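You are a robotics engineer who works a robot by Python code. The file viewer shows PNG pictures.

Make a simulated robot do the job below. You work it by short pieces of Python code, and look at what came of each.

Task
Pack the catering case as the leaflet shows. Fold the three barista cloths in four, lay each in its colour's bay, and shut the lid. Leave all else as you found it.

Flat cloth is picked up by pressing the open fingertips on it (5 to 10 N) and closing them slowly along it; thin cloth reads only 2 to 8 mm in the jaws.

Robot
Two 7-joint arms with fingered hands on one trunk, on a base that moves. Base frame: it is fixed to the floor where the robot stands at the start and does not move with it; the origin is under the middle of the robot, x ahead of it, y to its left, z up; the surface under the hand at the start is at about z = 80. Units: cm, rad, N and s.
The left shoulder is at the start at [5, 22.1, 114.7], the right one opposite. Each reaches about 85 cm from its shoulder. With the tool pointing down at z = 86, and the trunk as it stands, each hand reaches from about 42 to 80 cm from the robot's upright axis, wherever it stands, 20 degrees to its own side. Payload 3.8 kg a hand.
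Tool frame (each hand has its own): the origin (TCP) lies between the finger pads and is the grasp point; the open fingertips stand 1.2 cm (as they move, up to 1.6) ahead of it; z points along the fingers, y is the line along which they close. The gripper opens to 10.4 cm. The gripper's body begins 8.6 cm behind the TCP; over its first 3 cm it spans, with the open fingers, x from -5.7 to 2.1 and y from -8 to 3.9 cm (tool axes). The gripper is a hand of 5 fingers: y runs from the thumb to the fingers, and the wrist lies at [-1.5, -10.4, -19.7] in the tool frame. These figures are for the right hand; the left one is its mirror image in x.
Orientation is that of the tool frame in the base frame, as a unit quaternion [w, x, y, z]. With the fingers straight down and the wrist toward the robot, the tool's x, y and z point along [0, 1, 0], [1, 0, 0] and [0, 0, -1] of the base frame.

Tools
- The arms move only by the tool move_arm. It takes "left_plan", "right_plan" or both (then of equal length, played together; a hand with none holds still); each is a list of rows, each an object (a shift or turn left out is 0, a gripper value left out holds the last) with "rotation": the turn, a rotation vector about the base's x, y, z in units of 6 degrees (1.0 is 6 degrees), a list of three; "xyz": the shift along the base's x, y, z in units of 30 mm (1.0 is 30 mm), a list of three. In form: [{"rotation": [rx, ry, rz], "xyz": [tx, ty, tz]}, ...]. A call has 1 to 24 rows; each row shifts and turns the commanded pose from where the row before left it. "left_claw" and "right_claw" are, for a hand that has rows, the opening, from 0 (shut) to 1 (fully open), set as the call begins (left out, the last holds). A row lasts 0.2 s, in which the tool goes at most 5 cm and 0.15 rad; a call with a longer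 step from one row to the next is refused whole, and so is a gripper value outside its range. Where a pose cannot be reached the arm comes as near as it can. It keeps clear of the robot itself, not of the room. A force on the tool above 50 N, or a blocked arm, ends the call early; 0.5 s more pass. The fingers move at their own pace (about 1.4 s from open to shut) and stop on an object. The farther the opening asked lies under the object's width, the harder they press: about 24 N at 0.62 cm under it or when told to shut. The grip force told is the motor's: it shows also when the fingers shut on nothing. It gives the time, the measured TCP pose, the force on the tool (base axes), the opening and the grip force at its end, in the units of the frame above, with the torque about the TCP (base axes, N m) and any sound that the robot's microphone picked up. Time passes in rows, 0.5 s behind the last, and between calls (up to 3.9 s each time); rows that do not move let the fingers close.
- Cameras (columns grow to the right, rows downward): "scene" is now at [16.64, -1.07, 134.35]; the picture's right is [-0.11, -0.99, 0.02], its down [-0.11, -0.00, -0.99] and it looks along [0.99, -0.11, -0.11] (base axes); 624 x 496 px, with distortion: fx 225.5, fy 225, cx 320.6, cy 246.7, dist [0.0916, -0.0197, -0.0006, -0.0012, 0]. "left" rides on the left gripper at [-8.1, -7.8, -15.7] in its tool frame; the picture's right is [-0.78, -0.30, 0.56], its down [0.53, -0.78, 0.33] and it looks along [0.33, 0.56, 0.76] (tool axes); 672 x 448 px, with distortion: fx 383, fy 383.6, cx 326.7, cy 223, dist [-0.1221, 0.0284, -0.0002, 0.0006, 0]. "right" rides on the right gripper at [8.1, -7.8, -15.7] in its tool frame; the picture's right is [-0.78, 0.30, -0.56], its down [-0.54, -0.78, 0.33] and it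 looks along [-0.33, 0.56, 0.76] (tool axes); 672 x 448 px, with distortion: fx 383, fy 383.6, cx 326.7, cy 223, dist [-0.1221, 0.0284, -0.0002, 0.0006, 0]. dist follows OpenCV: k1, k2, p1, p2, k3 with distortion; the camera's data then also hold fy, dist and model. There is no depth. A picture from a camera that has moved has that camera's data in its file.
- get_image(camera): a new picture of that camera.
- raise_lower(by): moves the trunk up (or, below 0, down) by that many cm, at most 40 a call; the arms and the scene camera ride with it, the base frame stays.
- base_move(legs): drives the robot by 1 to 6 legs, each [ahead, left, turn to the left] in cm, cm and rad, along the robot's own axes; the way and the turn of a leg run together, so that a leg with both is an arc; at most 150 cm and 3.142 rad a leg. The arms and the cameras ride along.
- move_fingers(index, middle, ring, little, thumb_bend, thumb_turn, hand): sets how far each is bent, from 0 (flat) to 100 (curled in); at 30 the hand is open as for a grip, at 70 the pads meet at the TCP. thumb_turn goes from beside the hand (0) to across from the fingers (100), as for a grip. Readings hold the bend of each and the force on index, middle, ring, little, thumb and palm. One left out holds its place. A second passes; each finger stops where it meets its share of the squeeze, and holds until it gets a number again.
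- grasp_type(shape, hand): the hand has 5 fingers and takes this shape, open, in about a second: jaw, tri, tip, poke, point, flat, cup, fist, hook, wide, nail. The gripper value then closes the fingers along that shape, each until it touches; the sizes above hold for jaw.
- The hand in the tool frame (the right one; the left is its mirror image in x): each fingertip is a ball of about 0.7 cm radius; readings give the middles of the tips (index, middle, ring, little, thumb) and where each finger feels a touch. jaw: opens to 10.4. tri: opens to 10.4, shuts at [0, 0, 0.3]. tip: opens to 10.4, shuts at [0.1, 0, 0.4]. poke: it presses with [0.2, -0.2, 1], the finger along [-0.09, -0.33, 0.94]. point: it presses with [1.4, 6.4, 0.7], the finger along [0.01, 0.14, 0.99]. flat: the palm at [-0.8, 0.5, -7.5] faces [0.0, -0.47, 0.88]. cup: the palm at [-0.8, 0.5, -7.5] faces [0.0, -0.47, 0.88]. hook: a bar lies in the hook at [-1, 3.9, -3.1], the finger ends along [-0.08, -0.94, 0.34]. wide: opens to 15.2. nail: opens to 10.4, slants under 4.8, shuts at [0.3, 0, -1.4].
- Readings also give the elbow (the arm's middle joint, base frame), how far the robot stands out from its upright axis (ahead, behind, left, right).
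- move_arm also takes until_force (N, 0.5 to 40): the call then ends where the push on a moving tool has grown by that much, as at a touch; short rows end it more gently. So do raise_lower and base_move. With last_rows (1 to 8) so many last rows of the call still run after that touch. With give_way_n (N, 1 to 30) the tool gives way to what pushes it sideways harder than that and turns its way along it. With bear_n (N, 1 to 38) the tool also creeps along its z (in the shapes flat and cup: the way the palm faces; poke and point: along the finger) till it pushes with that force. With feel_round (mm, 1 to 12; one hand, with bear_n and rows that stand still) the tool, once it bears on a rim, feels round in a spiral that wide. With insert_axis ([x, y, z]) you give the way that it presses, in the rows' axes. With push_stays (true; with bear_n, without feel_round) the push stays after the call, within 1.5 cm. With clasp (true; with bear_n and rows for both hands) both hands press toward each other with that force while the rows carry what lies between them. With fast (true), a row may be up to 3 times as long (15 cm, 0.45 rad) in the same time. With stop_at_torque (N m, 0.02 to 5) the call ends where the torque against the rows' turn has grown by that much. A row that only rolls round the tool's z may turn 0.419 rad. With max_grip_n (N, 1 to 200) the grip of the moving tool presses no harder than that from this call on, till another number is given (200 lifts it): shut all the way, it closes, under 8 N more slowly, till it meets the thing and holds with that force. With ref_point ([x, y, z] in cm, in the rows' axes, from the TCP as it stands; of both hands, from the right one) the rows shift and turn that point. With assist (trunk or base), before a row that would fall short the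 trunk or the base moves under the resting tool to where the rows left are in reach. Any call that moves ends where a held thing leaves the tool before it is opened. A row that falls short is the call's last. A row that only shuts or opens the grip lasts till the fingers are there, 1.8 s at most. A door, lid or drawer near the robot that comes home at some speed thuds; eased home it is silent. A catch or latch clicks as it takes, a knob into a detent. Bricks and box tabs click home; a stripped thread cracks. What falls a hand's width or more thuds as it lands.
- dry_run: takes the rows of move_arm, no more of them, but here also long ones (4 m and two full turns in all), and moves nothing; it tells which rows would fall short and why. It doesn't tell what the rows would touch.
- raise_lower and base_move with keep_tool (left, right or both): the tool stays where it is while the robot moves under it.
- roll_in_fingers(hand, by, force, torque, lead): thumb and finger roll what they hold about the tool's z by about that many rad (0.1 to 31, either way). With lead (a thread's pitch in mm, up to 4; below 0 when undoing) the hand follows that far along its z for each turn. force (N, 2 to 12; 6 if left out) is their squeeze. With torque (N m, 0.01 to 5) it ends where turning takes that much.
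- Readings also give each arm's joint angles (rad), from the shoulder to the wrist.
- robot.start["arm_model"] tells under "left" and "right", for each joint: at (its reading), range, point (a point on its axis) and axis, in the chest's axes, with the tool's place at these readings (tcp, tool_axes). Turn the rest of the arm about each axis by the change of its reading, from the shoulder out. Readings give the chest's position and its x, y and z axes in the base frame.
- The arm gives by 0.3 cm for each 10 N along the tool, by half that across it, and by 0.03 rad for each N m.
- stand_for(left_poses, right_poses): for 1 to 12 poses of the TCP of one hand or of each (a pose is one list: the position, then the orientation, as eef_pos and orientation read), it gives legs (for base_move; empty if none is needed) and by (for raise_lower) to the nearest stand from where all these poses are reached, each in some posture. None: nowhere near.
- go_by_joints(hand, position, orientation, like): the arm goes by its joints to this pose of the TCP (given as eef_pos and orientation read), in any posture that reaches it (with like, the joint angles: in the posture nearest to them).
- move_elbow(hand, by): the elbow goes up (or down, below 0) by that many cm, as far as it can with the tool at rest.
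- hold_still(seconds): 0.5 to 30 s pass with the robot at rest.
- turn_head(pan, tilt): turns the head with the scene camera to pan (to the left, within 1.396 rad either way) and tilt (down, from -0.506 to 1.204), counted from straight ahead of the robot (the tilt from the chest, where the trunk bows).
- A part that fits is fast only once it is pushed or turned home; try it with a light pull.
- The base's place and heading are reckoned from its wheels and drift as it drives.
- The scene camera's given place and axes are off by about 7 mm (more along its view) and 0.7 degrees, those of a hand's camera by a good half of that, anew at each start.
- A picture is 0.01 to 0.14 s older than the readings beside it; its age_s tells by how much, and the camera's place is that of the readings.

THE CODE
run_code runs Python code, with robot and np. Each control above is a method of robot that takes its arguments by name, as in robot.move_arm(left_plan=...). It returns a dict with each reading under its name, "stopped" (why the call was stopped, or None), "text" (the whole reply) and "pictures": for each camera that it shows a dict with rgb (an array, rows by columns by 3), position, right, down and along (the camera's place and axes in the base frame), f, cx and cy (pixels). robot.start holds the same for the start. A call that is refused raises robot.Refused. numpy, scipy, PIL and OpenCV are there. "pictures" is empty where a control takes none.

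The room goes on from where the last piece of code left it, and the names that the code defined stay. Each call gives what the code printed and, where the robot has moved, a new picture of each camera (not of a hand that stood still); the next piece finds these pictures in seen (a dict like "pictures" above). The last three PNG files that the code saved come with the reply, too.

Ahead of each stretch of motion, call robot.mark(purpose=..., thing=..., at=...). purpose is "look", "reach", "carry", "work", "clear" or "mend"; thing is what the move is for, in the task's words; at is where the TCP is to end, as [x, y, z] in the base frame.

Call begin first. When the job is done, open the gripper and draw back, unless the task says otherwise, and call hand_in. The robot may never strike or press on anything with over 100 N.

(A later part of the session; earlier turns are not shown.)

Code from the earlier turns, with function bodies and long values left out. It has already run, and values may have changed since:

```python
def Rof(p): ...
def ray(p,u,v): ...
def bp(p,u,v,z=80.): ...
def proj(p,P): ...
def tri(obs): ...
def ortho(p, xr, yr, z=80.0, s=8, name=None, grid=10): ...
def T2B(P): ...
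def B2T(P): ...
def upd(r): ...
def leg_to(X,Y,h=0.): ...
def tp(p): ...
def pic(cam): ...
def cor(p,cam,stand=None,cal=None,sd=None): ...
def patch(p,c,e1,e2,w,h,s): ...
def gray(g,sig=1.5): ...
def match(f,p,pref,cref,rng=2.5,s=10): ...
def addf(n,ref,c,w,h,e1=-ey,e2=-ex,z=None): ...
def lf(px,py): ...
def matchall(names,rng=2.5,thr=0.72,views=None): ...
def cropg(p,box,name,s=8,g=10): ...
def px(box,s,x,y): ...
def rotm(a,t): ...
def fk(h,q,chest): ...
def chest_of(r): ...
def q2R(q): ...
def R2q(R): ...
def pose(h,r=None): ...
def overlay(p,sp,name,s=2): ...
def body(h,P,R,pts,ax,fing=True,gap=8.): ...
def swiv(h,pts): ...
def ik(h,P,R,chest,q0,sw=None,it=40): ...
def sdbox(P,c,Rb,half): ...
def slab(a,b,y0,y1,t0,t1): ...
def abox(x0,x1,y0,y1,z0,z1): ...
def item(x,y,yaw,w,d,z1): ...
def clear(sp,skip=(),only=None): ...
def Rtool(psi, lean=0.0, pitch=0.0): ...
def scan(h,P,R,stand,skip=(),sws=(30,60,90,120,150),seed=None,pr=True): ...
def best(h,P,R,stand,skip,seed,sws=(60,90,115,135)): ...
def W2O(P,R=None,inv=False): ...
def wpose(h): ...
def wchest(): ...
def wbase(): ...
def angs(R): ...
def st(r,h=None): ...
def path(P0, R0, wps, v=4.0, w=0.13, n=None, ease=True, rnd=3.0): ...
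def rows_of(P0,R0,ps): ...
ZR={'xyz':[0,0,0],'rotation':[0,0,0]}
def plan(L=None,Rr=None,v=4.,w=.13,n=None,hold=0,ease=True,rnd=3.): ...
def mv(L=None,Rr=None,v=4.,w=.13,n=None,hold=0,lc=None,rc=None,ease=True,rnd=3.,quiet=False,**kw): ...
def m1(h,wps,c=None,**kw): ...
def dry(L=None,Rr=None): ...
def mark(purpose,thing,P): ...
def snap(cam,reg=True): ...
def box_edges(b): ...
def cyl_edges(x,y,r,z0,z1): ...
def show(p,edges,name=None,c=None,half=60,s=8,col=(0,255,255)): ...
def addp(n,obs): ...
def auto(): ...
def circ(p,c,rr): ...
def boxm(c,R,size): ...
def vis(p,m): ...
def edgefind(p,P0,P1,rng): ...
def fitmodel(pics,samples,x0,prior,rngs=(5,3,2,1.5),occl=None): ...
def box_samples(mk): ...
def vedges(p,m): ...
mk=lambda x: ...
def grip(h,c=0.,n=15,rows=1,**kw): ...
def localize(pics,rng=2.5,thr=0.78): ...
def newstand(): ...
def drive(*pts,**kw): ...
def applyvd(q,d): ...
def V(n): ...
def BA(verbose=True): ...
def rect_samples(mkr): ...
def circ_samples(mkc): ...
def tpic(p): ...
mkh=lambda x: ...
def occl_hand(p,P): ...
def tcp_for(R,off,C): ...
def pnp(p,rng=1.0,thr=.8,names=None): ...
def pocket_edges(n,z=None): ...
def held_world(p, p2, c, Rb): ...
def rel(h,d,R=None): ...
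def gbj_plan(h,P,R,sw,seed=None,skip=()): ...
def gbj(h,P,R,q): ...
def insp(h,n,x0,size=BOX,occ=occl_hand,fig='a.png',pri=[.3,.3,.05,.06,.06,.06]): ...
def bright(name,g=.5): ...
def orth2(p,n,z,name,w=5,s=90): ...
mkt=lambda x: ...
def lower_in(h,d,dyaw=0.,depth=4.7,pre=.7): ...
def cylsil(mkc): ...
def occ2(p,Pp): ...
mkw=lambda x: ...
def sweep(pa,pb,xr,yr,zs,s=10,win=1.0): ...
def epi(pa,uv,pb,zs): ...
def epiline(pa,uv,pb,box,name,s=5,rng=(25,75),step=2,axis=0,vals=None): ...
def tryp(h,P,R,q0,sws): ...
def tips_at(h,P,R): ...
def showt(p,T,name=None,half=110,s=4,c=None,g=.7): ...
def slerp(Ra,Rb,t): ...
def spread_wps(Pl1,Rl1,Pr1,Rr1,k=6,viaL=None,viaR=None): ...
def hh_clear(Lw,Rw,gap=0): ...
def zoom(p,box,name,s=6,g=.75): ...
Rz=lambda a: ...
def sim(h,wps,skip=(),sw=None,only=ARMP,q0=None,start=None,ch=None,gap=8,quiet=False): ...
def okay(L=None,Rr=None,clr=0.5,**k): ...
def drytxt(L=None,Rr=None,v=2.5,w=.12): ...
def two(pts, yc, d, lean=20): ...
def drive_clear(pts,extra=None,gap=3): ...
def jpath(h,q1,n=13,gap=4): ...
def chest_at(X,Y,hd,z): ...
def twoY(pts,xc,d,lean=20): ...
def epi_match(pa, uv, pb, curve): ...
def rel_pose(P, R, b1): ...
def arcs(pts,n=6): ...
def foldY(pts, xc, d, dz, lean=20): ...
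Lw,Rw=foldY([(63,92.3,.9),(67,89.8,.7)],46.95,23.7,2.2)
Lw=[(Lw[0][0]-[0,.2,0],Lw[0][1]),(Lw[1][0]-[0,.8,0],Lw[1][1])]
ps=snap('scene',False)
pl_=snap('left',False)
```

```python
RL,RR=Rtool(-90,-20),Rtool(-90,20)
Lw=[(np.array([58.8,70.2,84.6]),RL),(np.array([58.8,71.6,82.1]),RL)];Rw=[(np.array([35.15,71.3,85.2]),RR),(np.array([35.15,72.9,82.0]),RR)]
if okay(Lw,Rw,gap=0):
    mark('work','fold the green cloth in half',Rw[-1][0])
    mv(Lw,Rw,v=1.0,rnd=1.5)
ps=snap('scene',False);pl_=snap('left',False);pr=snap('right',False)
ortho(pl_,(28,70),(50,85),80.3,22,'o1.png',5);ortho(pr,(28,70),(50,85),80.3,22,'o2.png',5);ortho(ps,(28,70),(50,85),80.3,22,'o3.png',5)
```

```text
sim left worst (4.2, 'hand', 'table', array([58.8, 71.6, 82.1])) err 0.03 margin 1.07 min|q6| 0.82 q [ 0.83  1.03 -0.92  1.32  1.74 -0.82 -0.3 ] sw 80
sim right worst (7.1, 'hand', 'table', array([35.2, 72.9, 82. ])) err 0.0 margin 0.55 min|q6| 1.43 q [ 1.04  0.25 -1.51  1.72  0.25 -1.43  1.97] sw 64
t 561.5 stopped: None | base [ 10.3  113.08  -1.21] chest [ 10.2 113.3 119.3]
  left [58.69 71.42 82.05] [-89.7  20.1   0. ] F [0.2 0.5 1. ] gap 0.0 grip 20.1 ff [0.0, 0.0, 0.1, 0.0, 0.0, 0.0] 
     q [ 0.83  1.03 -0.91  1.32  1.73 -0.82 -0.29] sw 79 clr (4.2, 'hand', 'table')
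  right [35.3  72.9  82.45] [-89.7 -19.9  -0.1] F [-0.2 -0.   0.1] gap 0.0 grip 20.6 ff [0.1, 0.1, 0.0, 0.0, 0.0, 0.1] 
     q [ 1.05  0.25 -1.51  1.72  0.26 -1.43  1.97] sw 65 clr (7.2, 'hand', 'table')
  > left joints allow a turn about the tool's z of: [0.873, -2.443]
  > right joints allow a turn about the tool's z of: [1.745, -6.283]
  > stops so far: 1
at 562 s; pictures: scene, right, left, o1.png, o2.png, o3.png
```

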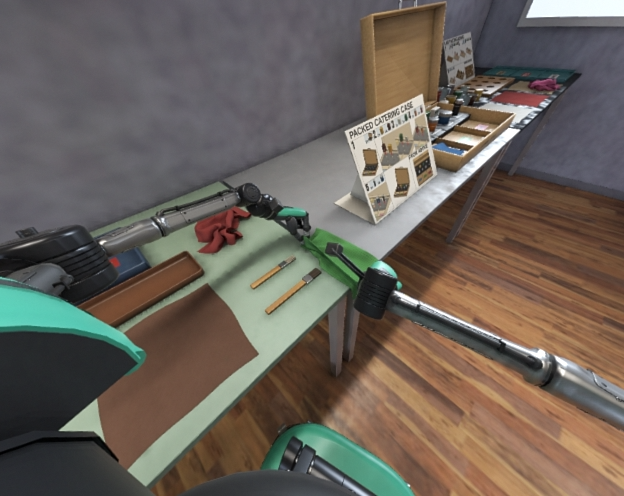

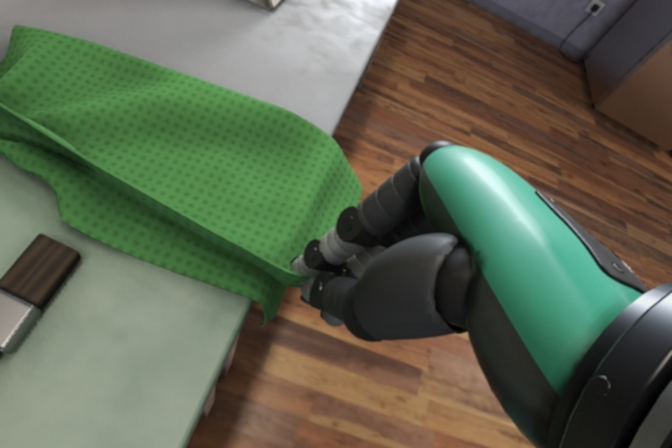

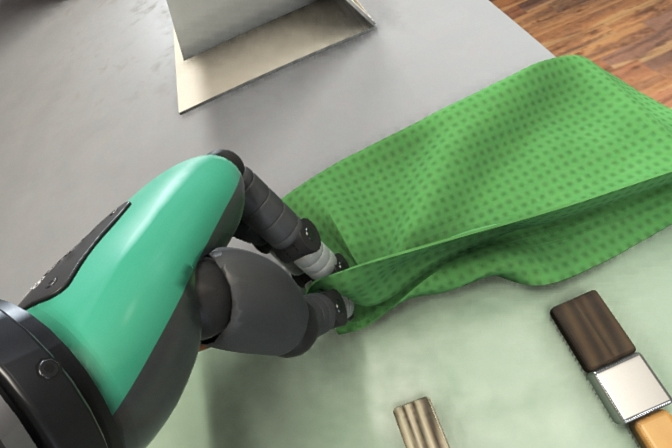

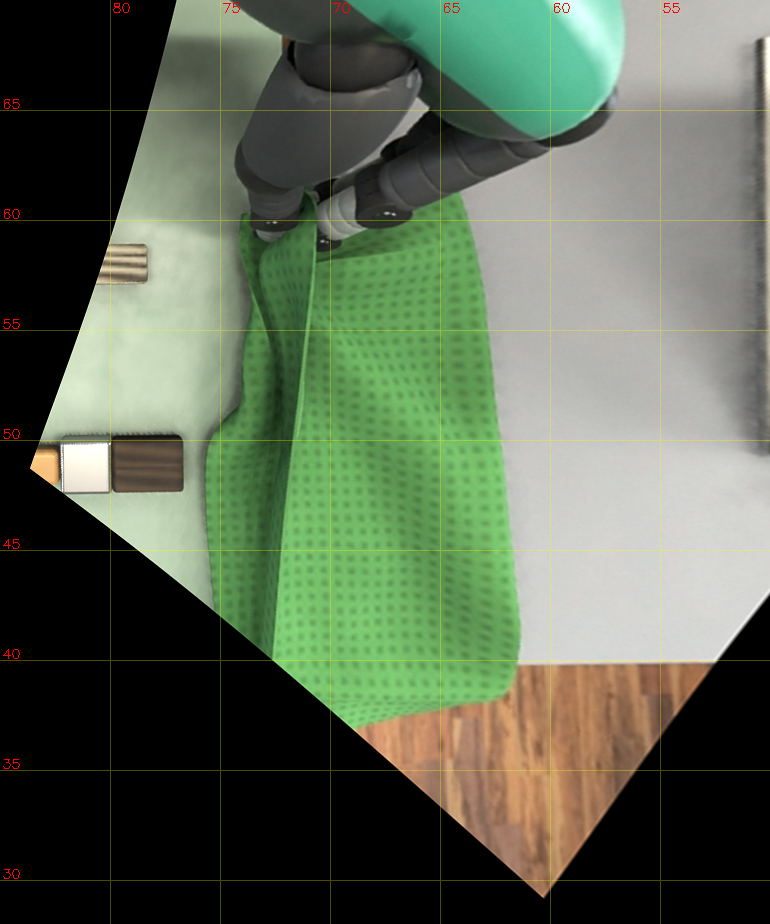

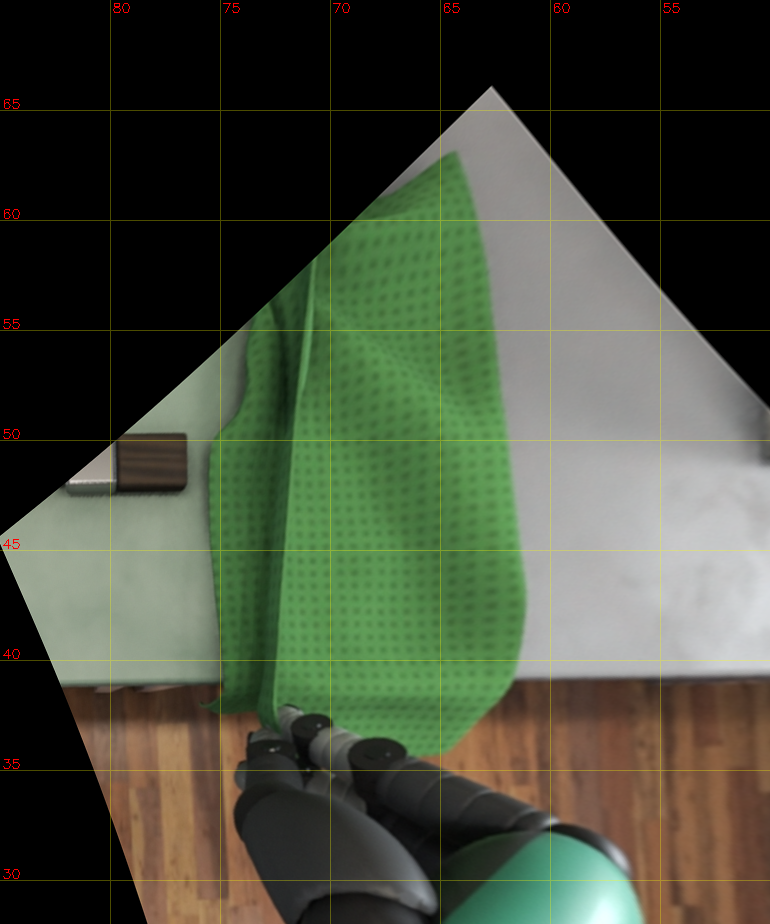

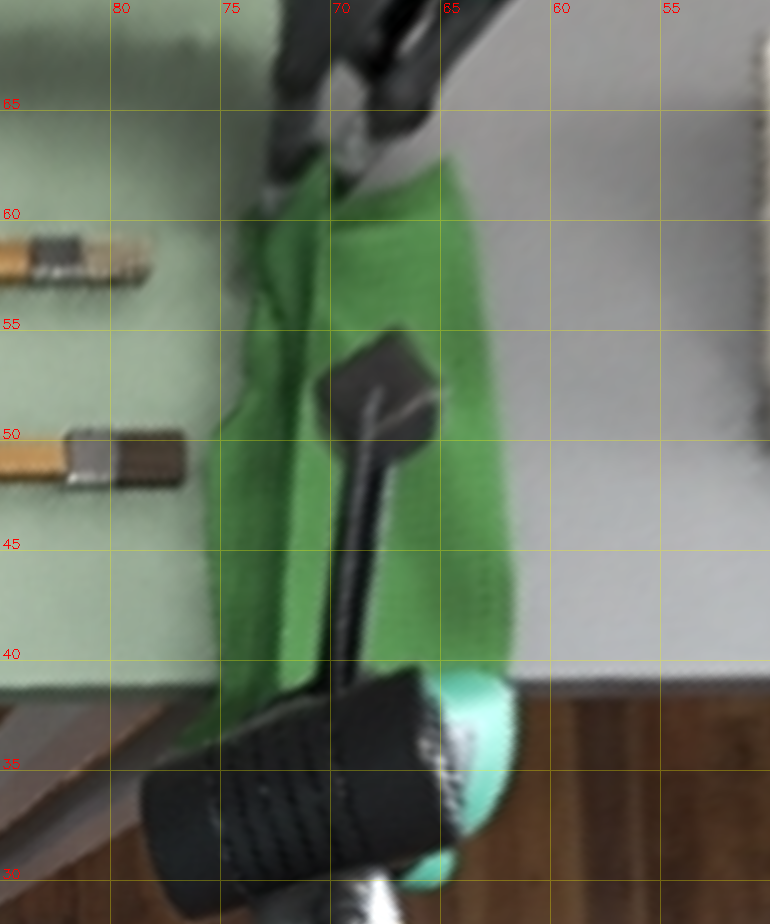

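```python
zoom(pl_,(320,220,600,350),'z1.png',s=5,g=.6)
zoom(pr,(0,90,160,260),'z2.png',s=6,g=.6)
zoom(ps,(290,220,340,280),'z3.png',s=16,g=.6)
```

```text
at 562 s; pictures: z1.png, z2.png, z3.png
```

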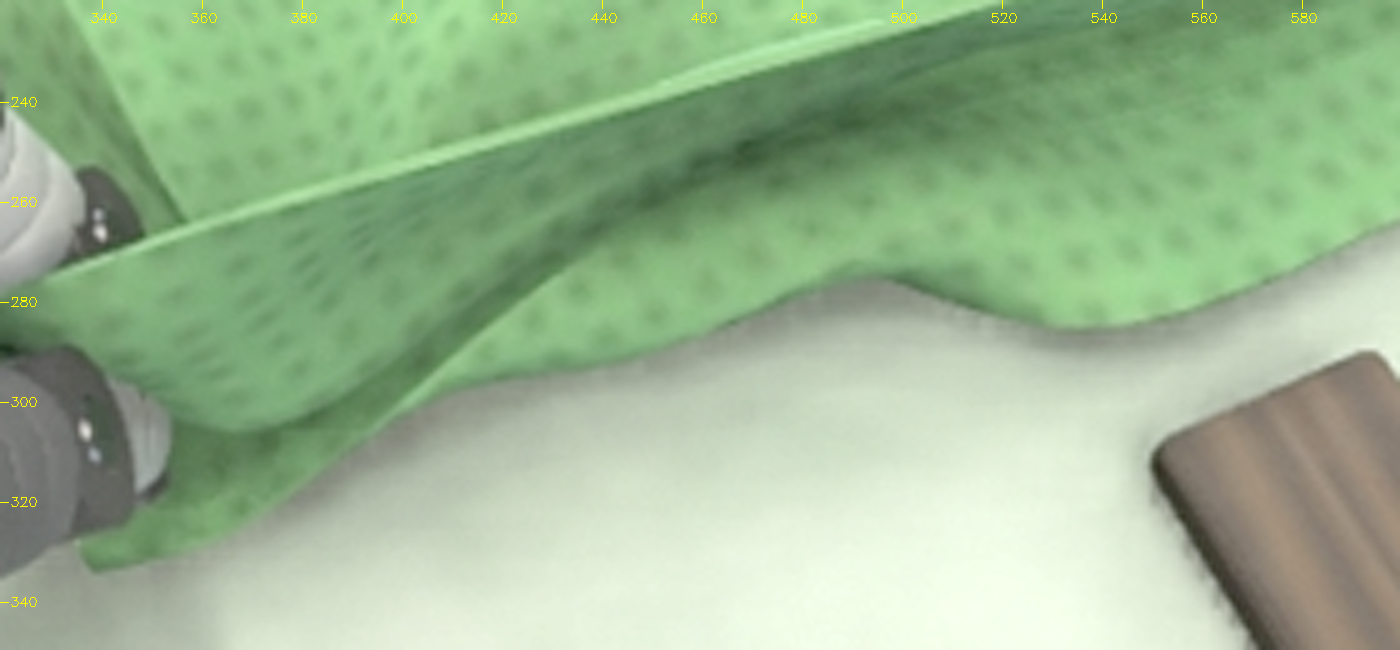

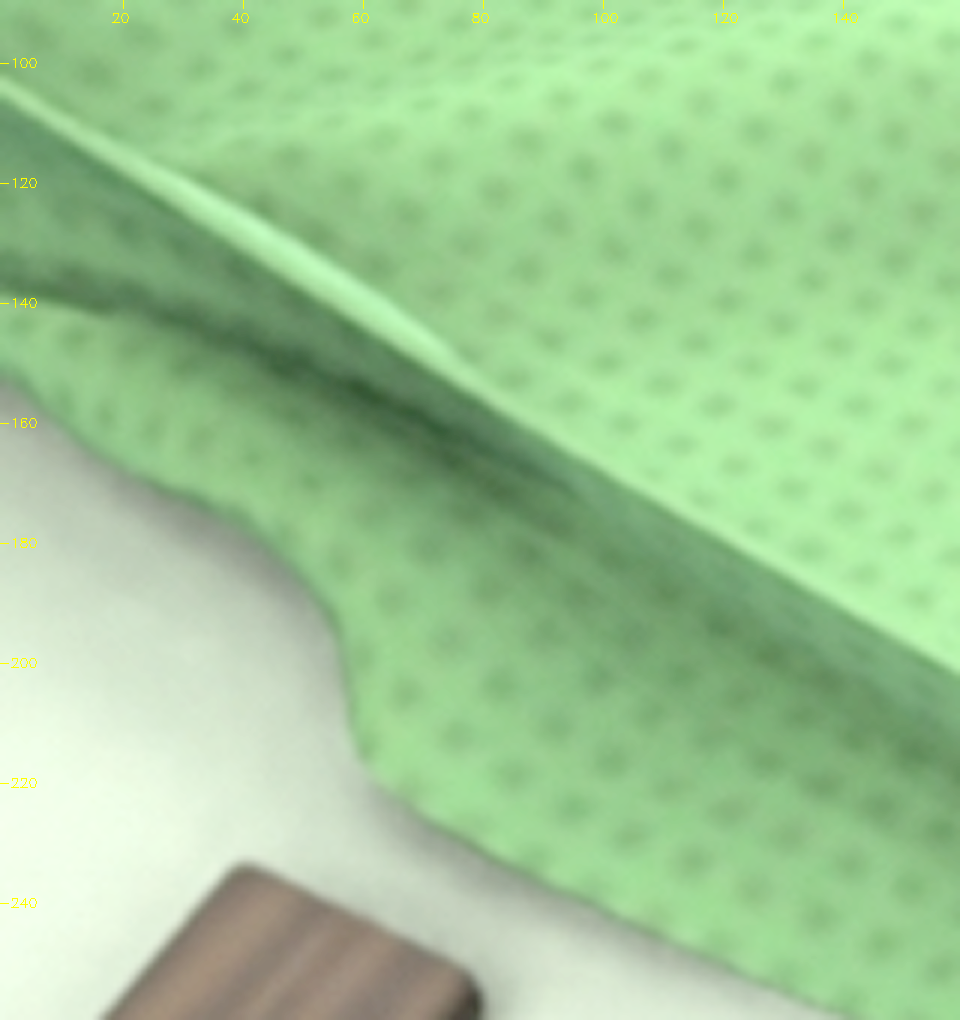

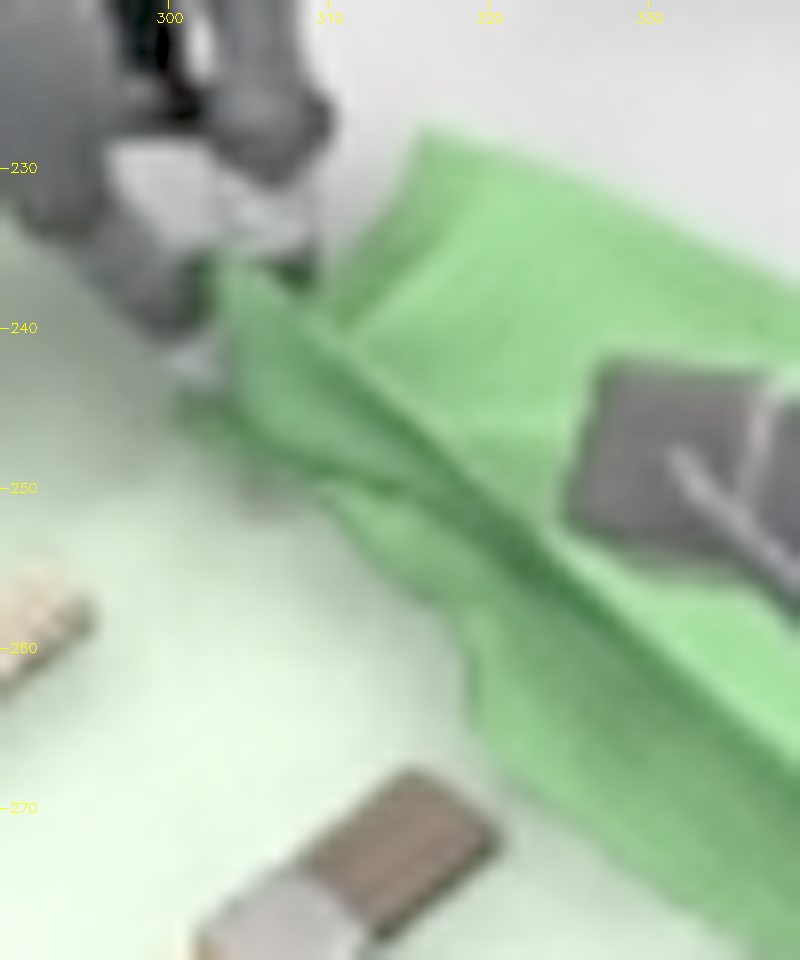

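```python
Pl,Pr=wpose('left')[0],wpose('right')[0]
mark('clear','green cloth',Pr+[-1,1,6])
r=upd(robot.move_arm(left_plan=[ZR]*2,right_plan=[ZR]*2,left_claw=.34,right_claw=.34))
Lw=[(Pl+[0,.5,2.5],RL),(Pl+[0,0,6.5],RL)];Rw=[(Pr+[-1,.4,2],RR),(Pr+[-3,0,6],RR)]
if okay(Lw,Rw,gap=3.5): mv(Lw,Rw,v=1.5)
```

```text
sim left worst (5.7, 'hand', 'table', array([58.7, 71.7, 83.6])) err 0.0 margin 1.08 min|q6| 0.83 q [ 0.9   1.1  -0.89  1.43  1.71 -0.91 -0.18] sw 78
sim right worst (8.9, 'hand', 'table', array([34.6, 73.1, 83.9])) err 0.0 margin 0.45 min|q6| 1.47 q [ 1.11  0.36 -1.43  1.93  0.35 -1.56  1.93] sw 66
t 565.5 stopped: None | base [ 10.3  113.08  -1.21] chest [ 10.2 113.3 119.3]
  left [58.87 71.46 88.63] [-89.8  20.1  -0.1] F [-0.5  0.5  0.3] gap 3.49 grip 0.1 ff [0.0, 0.1, 0.0, 0.0, 0.1, 0.0] 
     q [ 0.9   1.1  -0.87  1.43  1.7  -0.92 -0.17] sw 78 clr (10.8, 'hand', 'table')
  right [32.36 73.11 88.32] [-90.1 -20.3   0.3] F [-0.4 -0.3 -0.2] gap 3.65 grip 0.1 ff [0.0, 0.1, 0.0, 0.1, 0.0, 0.0] 
     q [ 1.11  0.36 -1.44  1.94  0.33 -1.56  1.94] sw 65 clr (13.9, 'hand', 'table')
  > left joints allow a turn about the tool's z of: [1.047, -2.618]
  > right joints allow a turn about the tool's z of: [1.396, -6.283]
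  > stops so far: 1
at 566 s; pictures: scene, right, left
```

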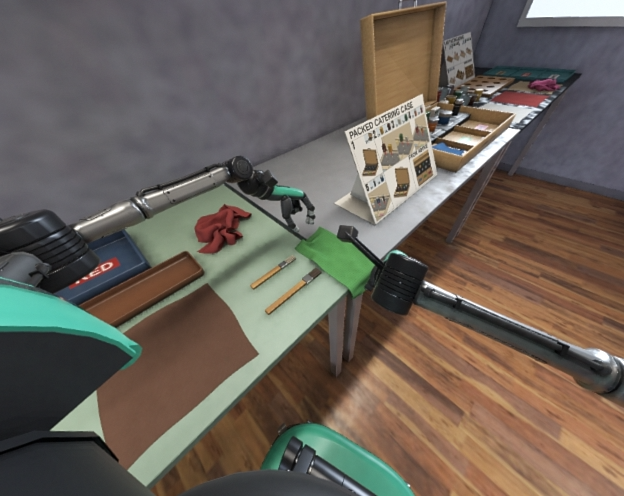

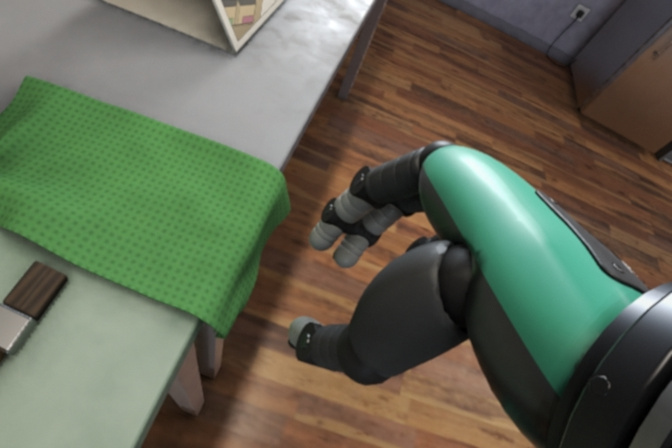

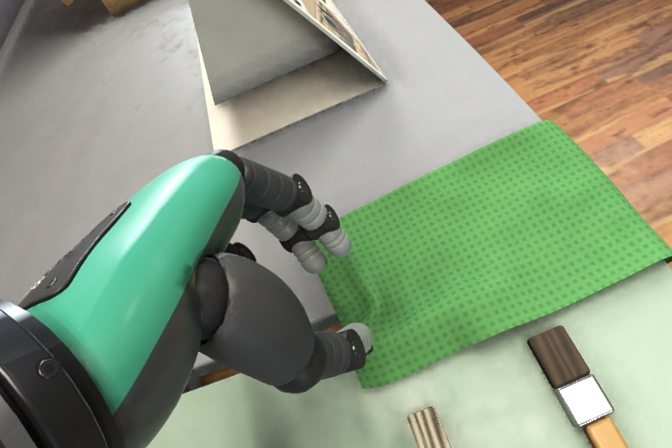

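```python
ps=snap('scene',False);pl_=snap('left',False);pr=snap('right',False)
ortho(pl_,(28,70),(50,85),80.3,22,'o1.png',5);ortho(pr,(28,70),(50,85),80.3,22,'o2.png',5);zoom(ps,(290,210,400,310),'z1.png',s=9)
```

```text
at 566 s; pictures: o1.png, o2.png, z1.png
```

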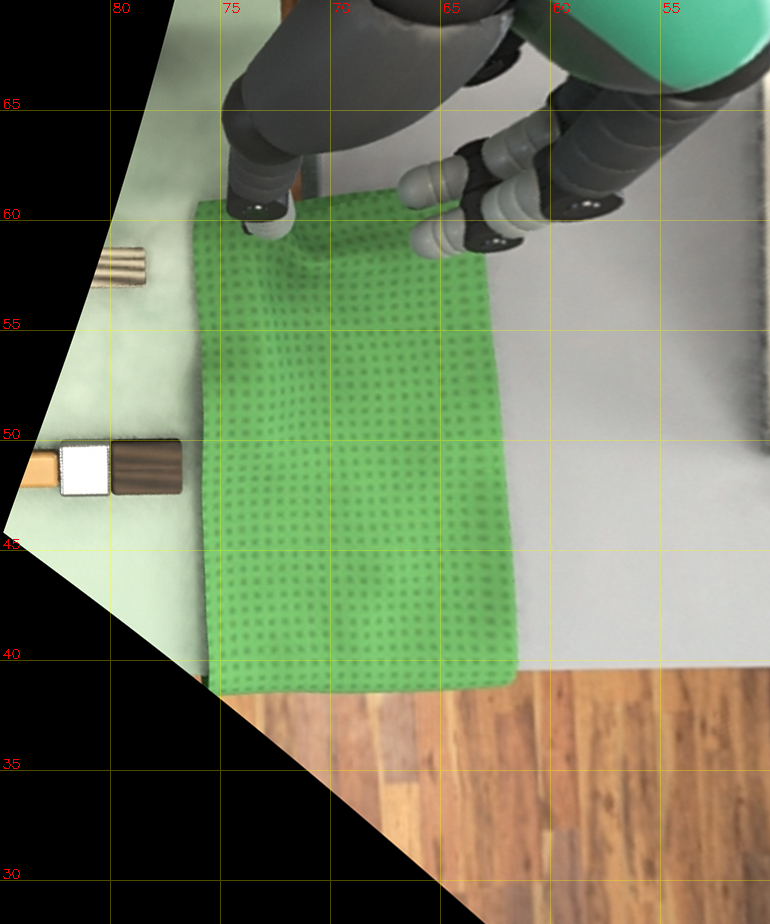

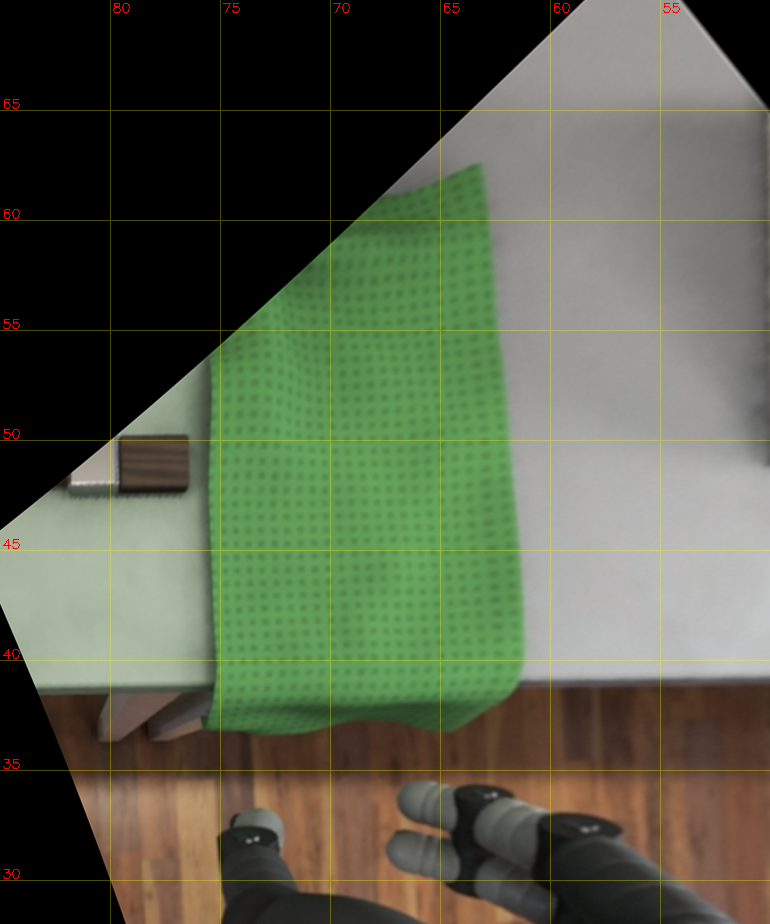

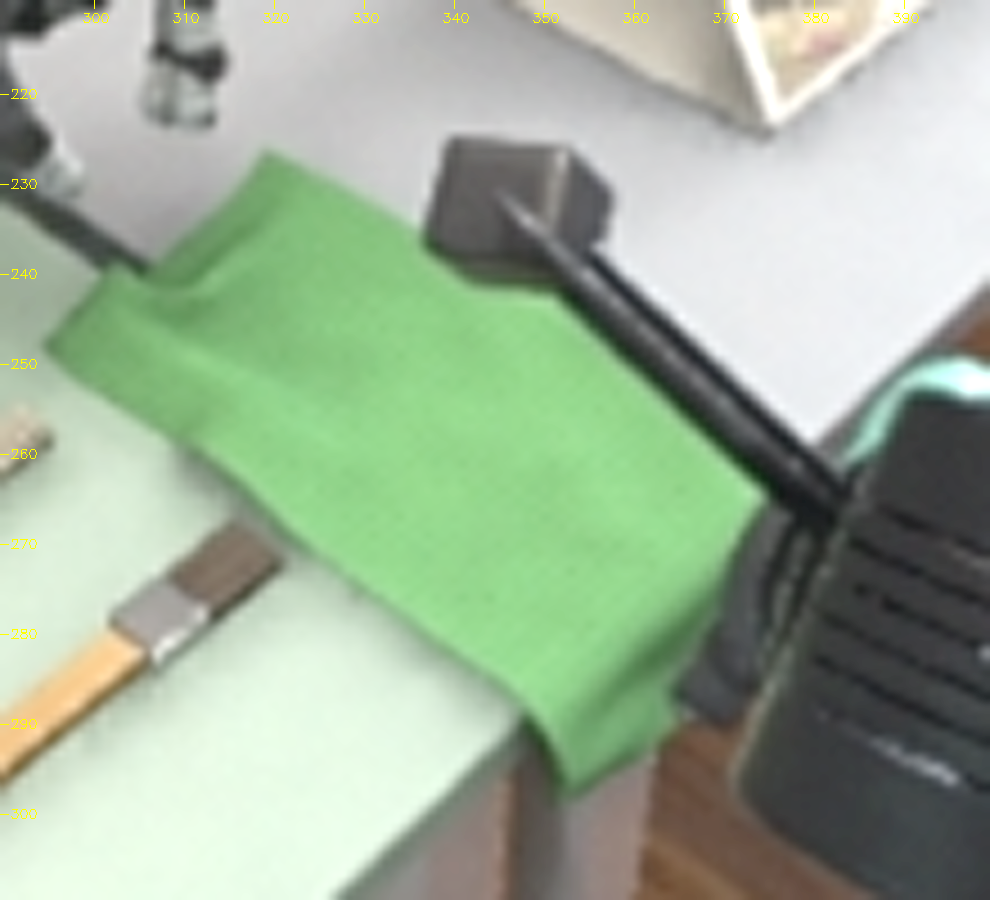

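```python
print(tri([(ps,353,298),(pr,222,338)]))
print(tri([(ps,319,226.5),(pr,27,77)]))
Rd=Rtool(-90,0)
Lw=[(np.array([55.5,68.5,85.]),Rd),(np.array([55.,68.4,82.4]),Rd)]
Rq_=Rtool(0,0,78)
Rw=[(np.array([29.,71,86.]),slerp(RR,Rq_,.5)),(np.array([30.,68.4,81.]),Rq_)]
print(okay(Lw,Rw,gap=2))
sim('right',Rw+[(np.array([37.6,68.4,80.]),Rq_)],gap=4)
print(drytxt(Lw,Rw))
```

```text
(array([37.3 , 75.1 , 77.09]), [array([ 0.3, -0. ]), array([-0.9,  0.3])])
(array([63.57, 62.55, 79.12]), [array([ 0.1, -0.2]), array([-0.3,  1. ])])
sim left worst (5.4, 'hand', 'table', array([55. , 68.4, 82.4])) err 0.0 margin 0.92 min|q6| 0.8 q [ 0.93  0.99 -1.06  1.56  1.06 -0.8   0.22] sw 79
sim right worst (12.4, 'hand', 'table', array([30. , 68.4, 81. ])) err 5.11 margin 0.0 min|q6| 0.67 q [ 1.32  0.26 -2.57  1.21 -1.56 -1.5   3.  ] sw 137
False
sim right worst (5.7, 'hand', 'table', array([37.6, 68.4, 80. ])) err 5.84 margin 0.0 min|q6| 0.67 q [ 1.28  0.07 -2.57  1.05 -1.41 -1.41  3.  ] sw 134
every row is in reach
at 566 s; pictures: scene
```

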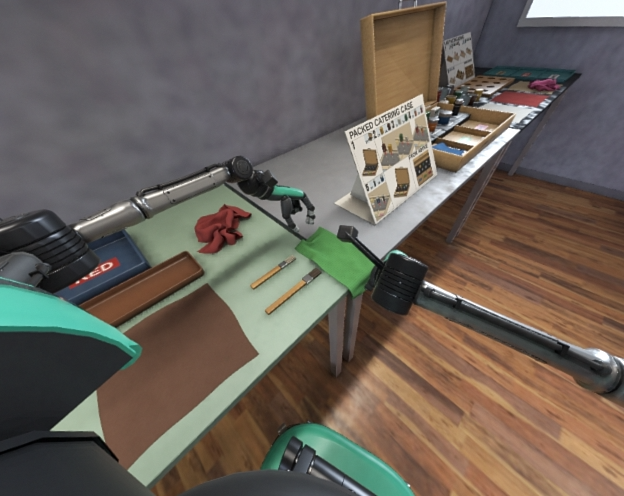

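```python
def sols(h,P,R,ch,sws=(20,45,70,95),seeds=None):
    out=[]
    for sw in sws:
        for s in (seeds or [[.6,.5,-.6,1.5,a,b,c] for a in(-1.5,0,1.5) for b in(-1,1) for c in(-2,0,2)]):
            q,ep,er=ik(h,np.array(P,float),R,ch,np.array(s),np.radians(sw),80)
            if ep<.1 and er<.01 and not any(np.abs(q-o[1]).max()<.1 for o in out): out.append((sw,q))
    for sw,q in out: print('   ',sw,np.round(q,2))
    return out
Pe=[37.6,68.4,80.]
print('here, right');sols('right',Pe,Rtool(0,0,75),wchest(),(20,50,80))
print('here, right, yawed');sols('right',Pe,Rtool(-30,0,75),wchest(),(20,50,80))
for b in[(-12,90,-10),(-18,85,0),(-8,98,-35)]:
    print(b);sols('right',Pe,Rtool(0,0,75),chest_at(*b,119.3),(20,50,80))
```

```text
here, right
    20 [ 0.64 -0.05 -0.58  0.49 -0.54  1.26  0.73]
    20 [ 0.64 -0.05 -0.57  0.49  2.6  -1.26 -2.41]
    50 [ 0.73  0.04 -1.08  0.49  0.01  1.23  0.61]
    80 [ 0.86  0.06 -1.59  0.48 -2.58 -1.26 -2.65]
    80 [ 0.86  0.07 -1.59  0.49  0.56  1.26  0.49]
here, right, yawed
    20 [ 0.34  0.07 -0.8   1.02  0.2   0.8   0.04]
    50 [ 0.57  0.21 -1.28  1.02 -2.29 -0.92  2.9 ]
    50 [ 0.57  0.21 -1.28  1.02  0.85  0.92 -0.24]
    80 [ 0.84  0.22 -1.79  1.02 -1.76 -1.14  2.78]
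    80 [ 0.84  0.22 -1.79  1.02  1.38  1.14 -0.36]
(-12, 90, -10)
    20 [ 0.03  0.24 -0.44  1.34 -2.68 -0.8   2.89]
    20 [ 0.03  0.24 -0.44  1.34  0.46  0.8  -0.25]
    50 [ 0.26  0.51 -0.92  1.34 -2.08 -1.01  2.61]
    50 [ 0.26  0.51 -0.93  1.34  1.06  1.01 -0.54]
    80 [ 0.64  0.62 -1.53  1.34 -1.62 -1.3   2.51]
    80 [ 0.64  0.62 -1.53  1.34  1.52  1.3  -0.63]
(-18, 85, 0)
    20 [ 0.1   0.22 -0.43  1.26 -2.5  -0.84  2.71]
    20 [ 0.1   0.22 -0.43  1.26  0.64  0.84 -0.43]
    50 [ 0.32  0.47 -0.92  1.26 -1.94 -1.07  2.5 ]
    50 [ 0.32  0.47 -0.92  1.26  1.2   1.07 -0.64]
    80 [ 0.67  0.58 -1.51  1.26 -1.49 -1.36  2.46]
    80 [ 0.67  0.58 -1.51  1.26  1.66  1.36 -0.68]
(-8, 98, -35)
    20 [ 0.29  0.13 -0.61  1.06  0.06  0.81  0.17]
    50 [ 0.51  0.31 -1.11  1.06 -2.41 -0.9   3.  ]
    50 [ 0.51  0.31 -1.1   1.06  0.73  0.9  -0.13]
    80 [ 0.79  0.37 -1.65  1.06 -1.87 -1.11  2.85]
    80 [ 0.8   0.37 -1.65  1.06  1.27  1.11 -0.29]
at 566 s; pictures: none, as the robot has not moved
```

```python
Lw=[(np.array([55.3,68.5,84.5]),Rd),(np.array([55.,68.4,82.6]),Rd)]
if okay(L=Lw,gap=2):
    mark('reach','green cloth',[55,68.4,81.4])
    mv(L=Lw,v=2,lc=.13,quiet=True)
    r=mv(L=[(np.array([55.,68.4,80.9]),Rd)],v=.25,ease=False,until_force=2.5)
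    P=wpose('left')[0]
    if r['stopped'] and P[2]<82:
        mark('work','draw the green cloth onto the table',P+[2,0,0])
        r=mv(L=[(P+[2.0,0,0],Rd)],v=.5)
```

```text
sim left worst (5.6, 'hand', 'table', array([55. , 68.4, 82.6])) err 0.0 margin 0.92 min|q6| 0.8 q [ 0.93  0.99 -1.06  1.57  1.06 -0.8   0.22] sw 79
t 569.5 stopped: stopped in row 7 (left hand): the force on the tool changed by as much as was asked; the commanded pose now lies on the row's line, as far along as the tool got | base [ 10.3  113.08  -1.21] chest [ 10.1 113.4 119.5]
  left [55.06 68.15 81.31] [-90.  -0.   0.] F [-0.3 -0.1  1.1] gap 1.36 grip 0.1 ff [0.0, 0.0, 0.1, 0.0, 0.0, 0.0] 
     q [ 0.92  0.97 -1.08  1.53  1.05 -0.78  0.21] sw 79 clr (4.4, 'hand', 'table')
  > left joints allow a turn about the tool's z of: [1.396, -2.618]
  > stops so far: 1
  > stopped in row 7 (left hand): the force on the tool changed by as much as was asked; the commanded pose now lies on the row's line, as far along as the tool got
t 571.0 stopped: None | base [ 10.3  113.08  -1.21] chest [ 10.1 113.4 119.5]
  left [57.02 68.37 81.31] [-90.  -0.   0.] F [-1.  -0.5 -0.2] gap 1.38 grip 0.0 ff [0.0, 0.1, 0.1, 0.0, 0.0, 0.0] 
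     q [ 0.93  0.98 -1.07  1.48  1.11 -0.76  0.13] sw 79 clr (4.5, 'hand', 'table')
  > left joints allow a turn about the tool's z of: [1.222, -2.443]
  > stops so far: 1
at 571 s; pictures: scene, left
```

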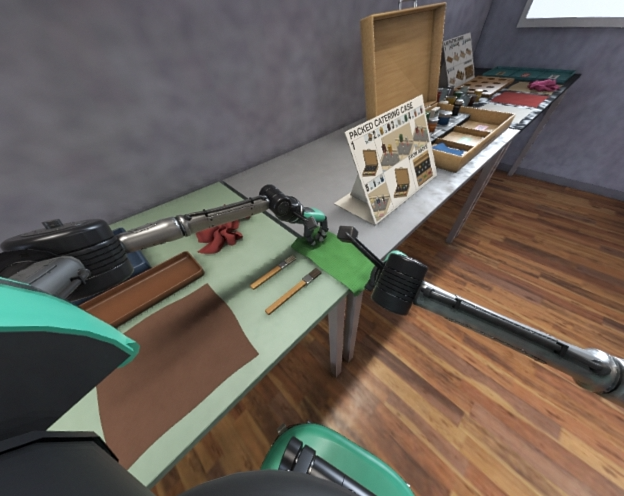

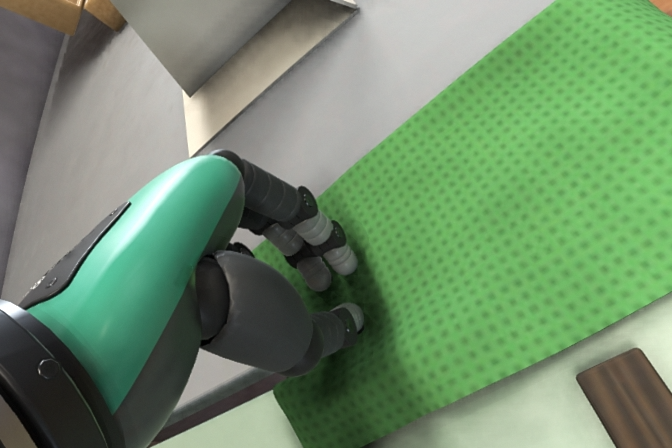

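```python
ps=snap('scene',False);pl_=snap('left',False);pr=snap('right',False)
ortho(pr,(28,70),(50,85),80.3,22,'o2.png',5);zoom(ps,(290,210,400,310),'z1.png',s=9);zoom(pr,(150,130,330,370),'z2.png',s=4)
```

```text
at 571 s; pictures: o2.png, z1.png, z2.png
```

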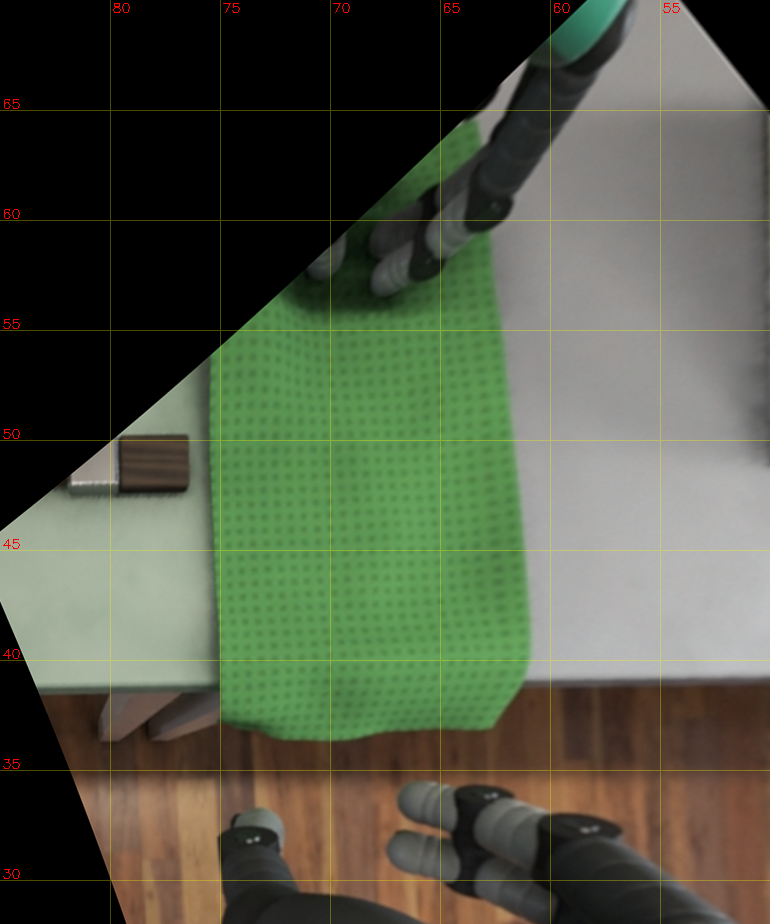

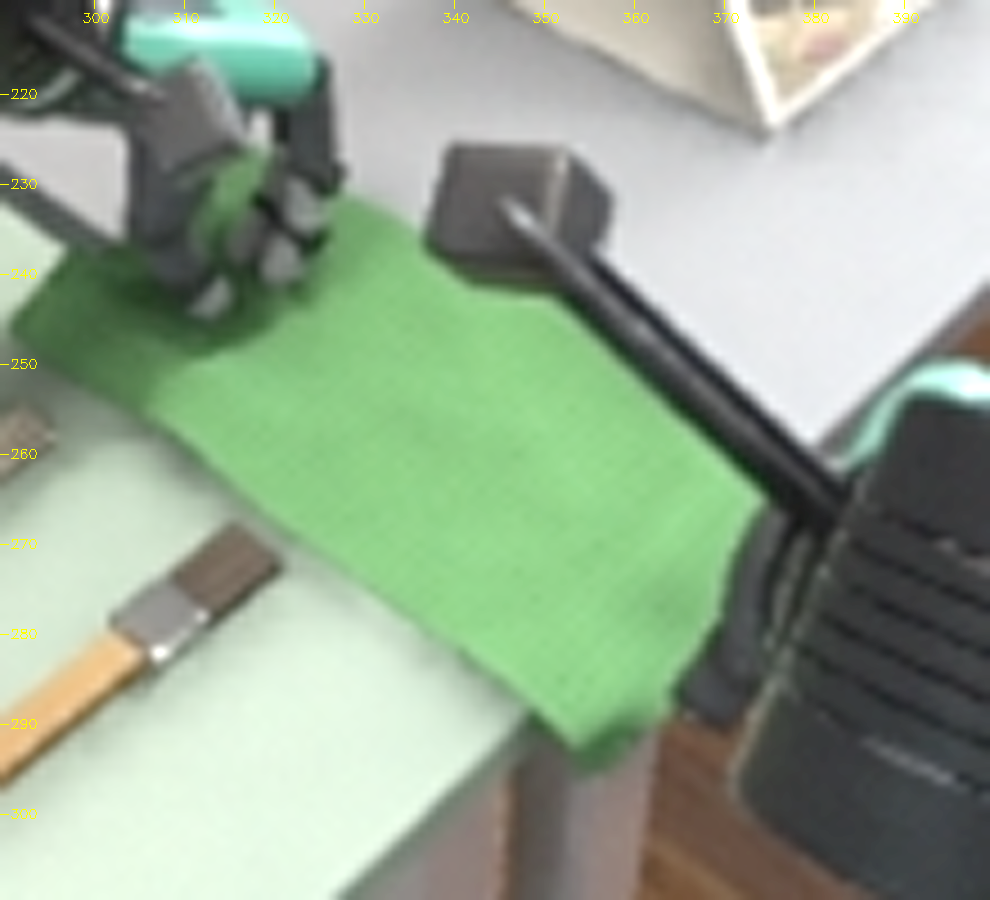

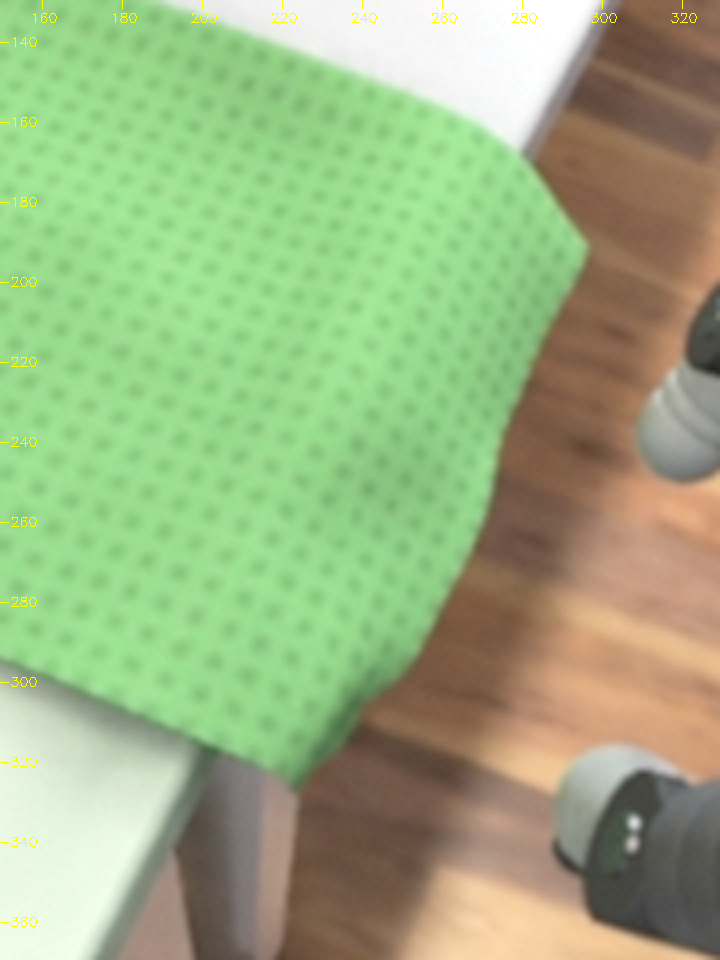

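```python
P=wpose('left')[0]
Lw=[(P+[0,0,4],Rd),(np.array([52.,84,104.]),Rtool(-85,0))]
pts=[(-13,84,0)]
if okay(L=Lw,gap=2):
    mark('clear','green cloth',Lw[-1][0])
    mv(L=Lw,v=4)
    if drive_clear(arcs(pts))>3:
        mark('reach','end of the folded green cloth',[37.6,68.4,80])
        upd(robot.turn_head(pan=-0.2,tilt=0.72))
        drive(*pts)
        ps=snap('scene');pl_=snap('left');pr=snap('right')
        localize([ps,pl_,pr],3.)
        ps=V(ps['name']);pl_=V(pl_['name']);pr=V(pr['name'])
        print(wbase(),wpose('left')[0],wpose('right')[0])
        ortho(ps,(28,70),(45,90),79.9,18,'o3.png',5)
```

```text
sim left worst (6.2, 'hand', 'table', array([57. , 68.4, 83.2])) err 0.0 margin 0.21 min|q6| 0.8 q [ 1.08  1.67 -0.84  2.3   1.43 -1.05  0.47] sw 90
t 573.8 stopped: None | base [ 10.3  113.08  -1.21] chest [ 10.1 113.4 119.5]
  left [ 51.97  83.85 104.21] [-84.9  -0.3   0.2] F [-0.3 -0.   0.4] gap 1.37 grip 0.0 ff [0.0, 0.0, 0.0, 0.0, 0.1, 0.0] 
     q [ 1.04  1.66 -0.79  2.31  1.42 -1.06  0.48] sw 90 clr (27.3, 'hand', 'table')
  > left joints allow a turn about the tool's z of: [3.491, -1.222]
  > stops so far: 1
drive clearance (7.5, 'fing', 'table', array([ -6.9, 100.6,  -0.5]))
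t 578.7 stopped: None | base [-12.9   83.92   0.03] chest [-13.2  84.1 119.3]
  left [ 28.54 113.85 104.04] [-14.2  -0.2   0.2] F [-0.1  0.3  1. ] gap 1.37 grip 0.0 ff [0.0, 0.1, 0.0, 0.0, 0.0, 0.0] 
     q [ 1.04  1.67 -0.8   2.31  1.42 -1.05  0.48] sw 91 clr (28.1, 'hand', 'table')
  right [32.19 91.59 88.3 ] [-19.6 -20.2   0.3] F [0.3 0.2 0.1] gap 3.65 grip 0.1 ff [0.0, 0.0, 0.1, 0.1, 0.0, 0.0] 
     q [ 1.1   0.36 -1.44  1.93  0.33 -1.56  1.94] sw 66 clr (11.5, 'hand', 'table')
  > stops so far: 1
  > cut short: leg 1
loc [1.065, 0.937, -0.006] [('S240', 25), ('L241', 3), ('R242', 1)] med 0.09 max 4.6
(np.float64(-12.738400285918784), np.float64(83.07421013030064), np.float64(0.0036207713099626485)) [ 28.72 112.98 104.04] [32.36 90.72 88.3 ]
at 579 s; pictures: scene, right, left, o3.png
```

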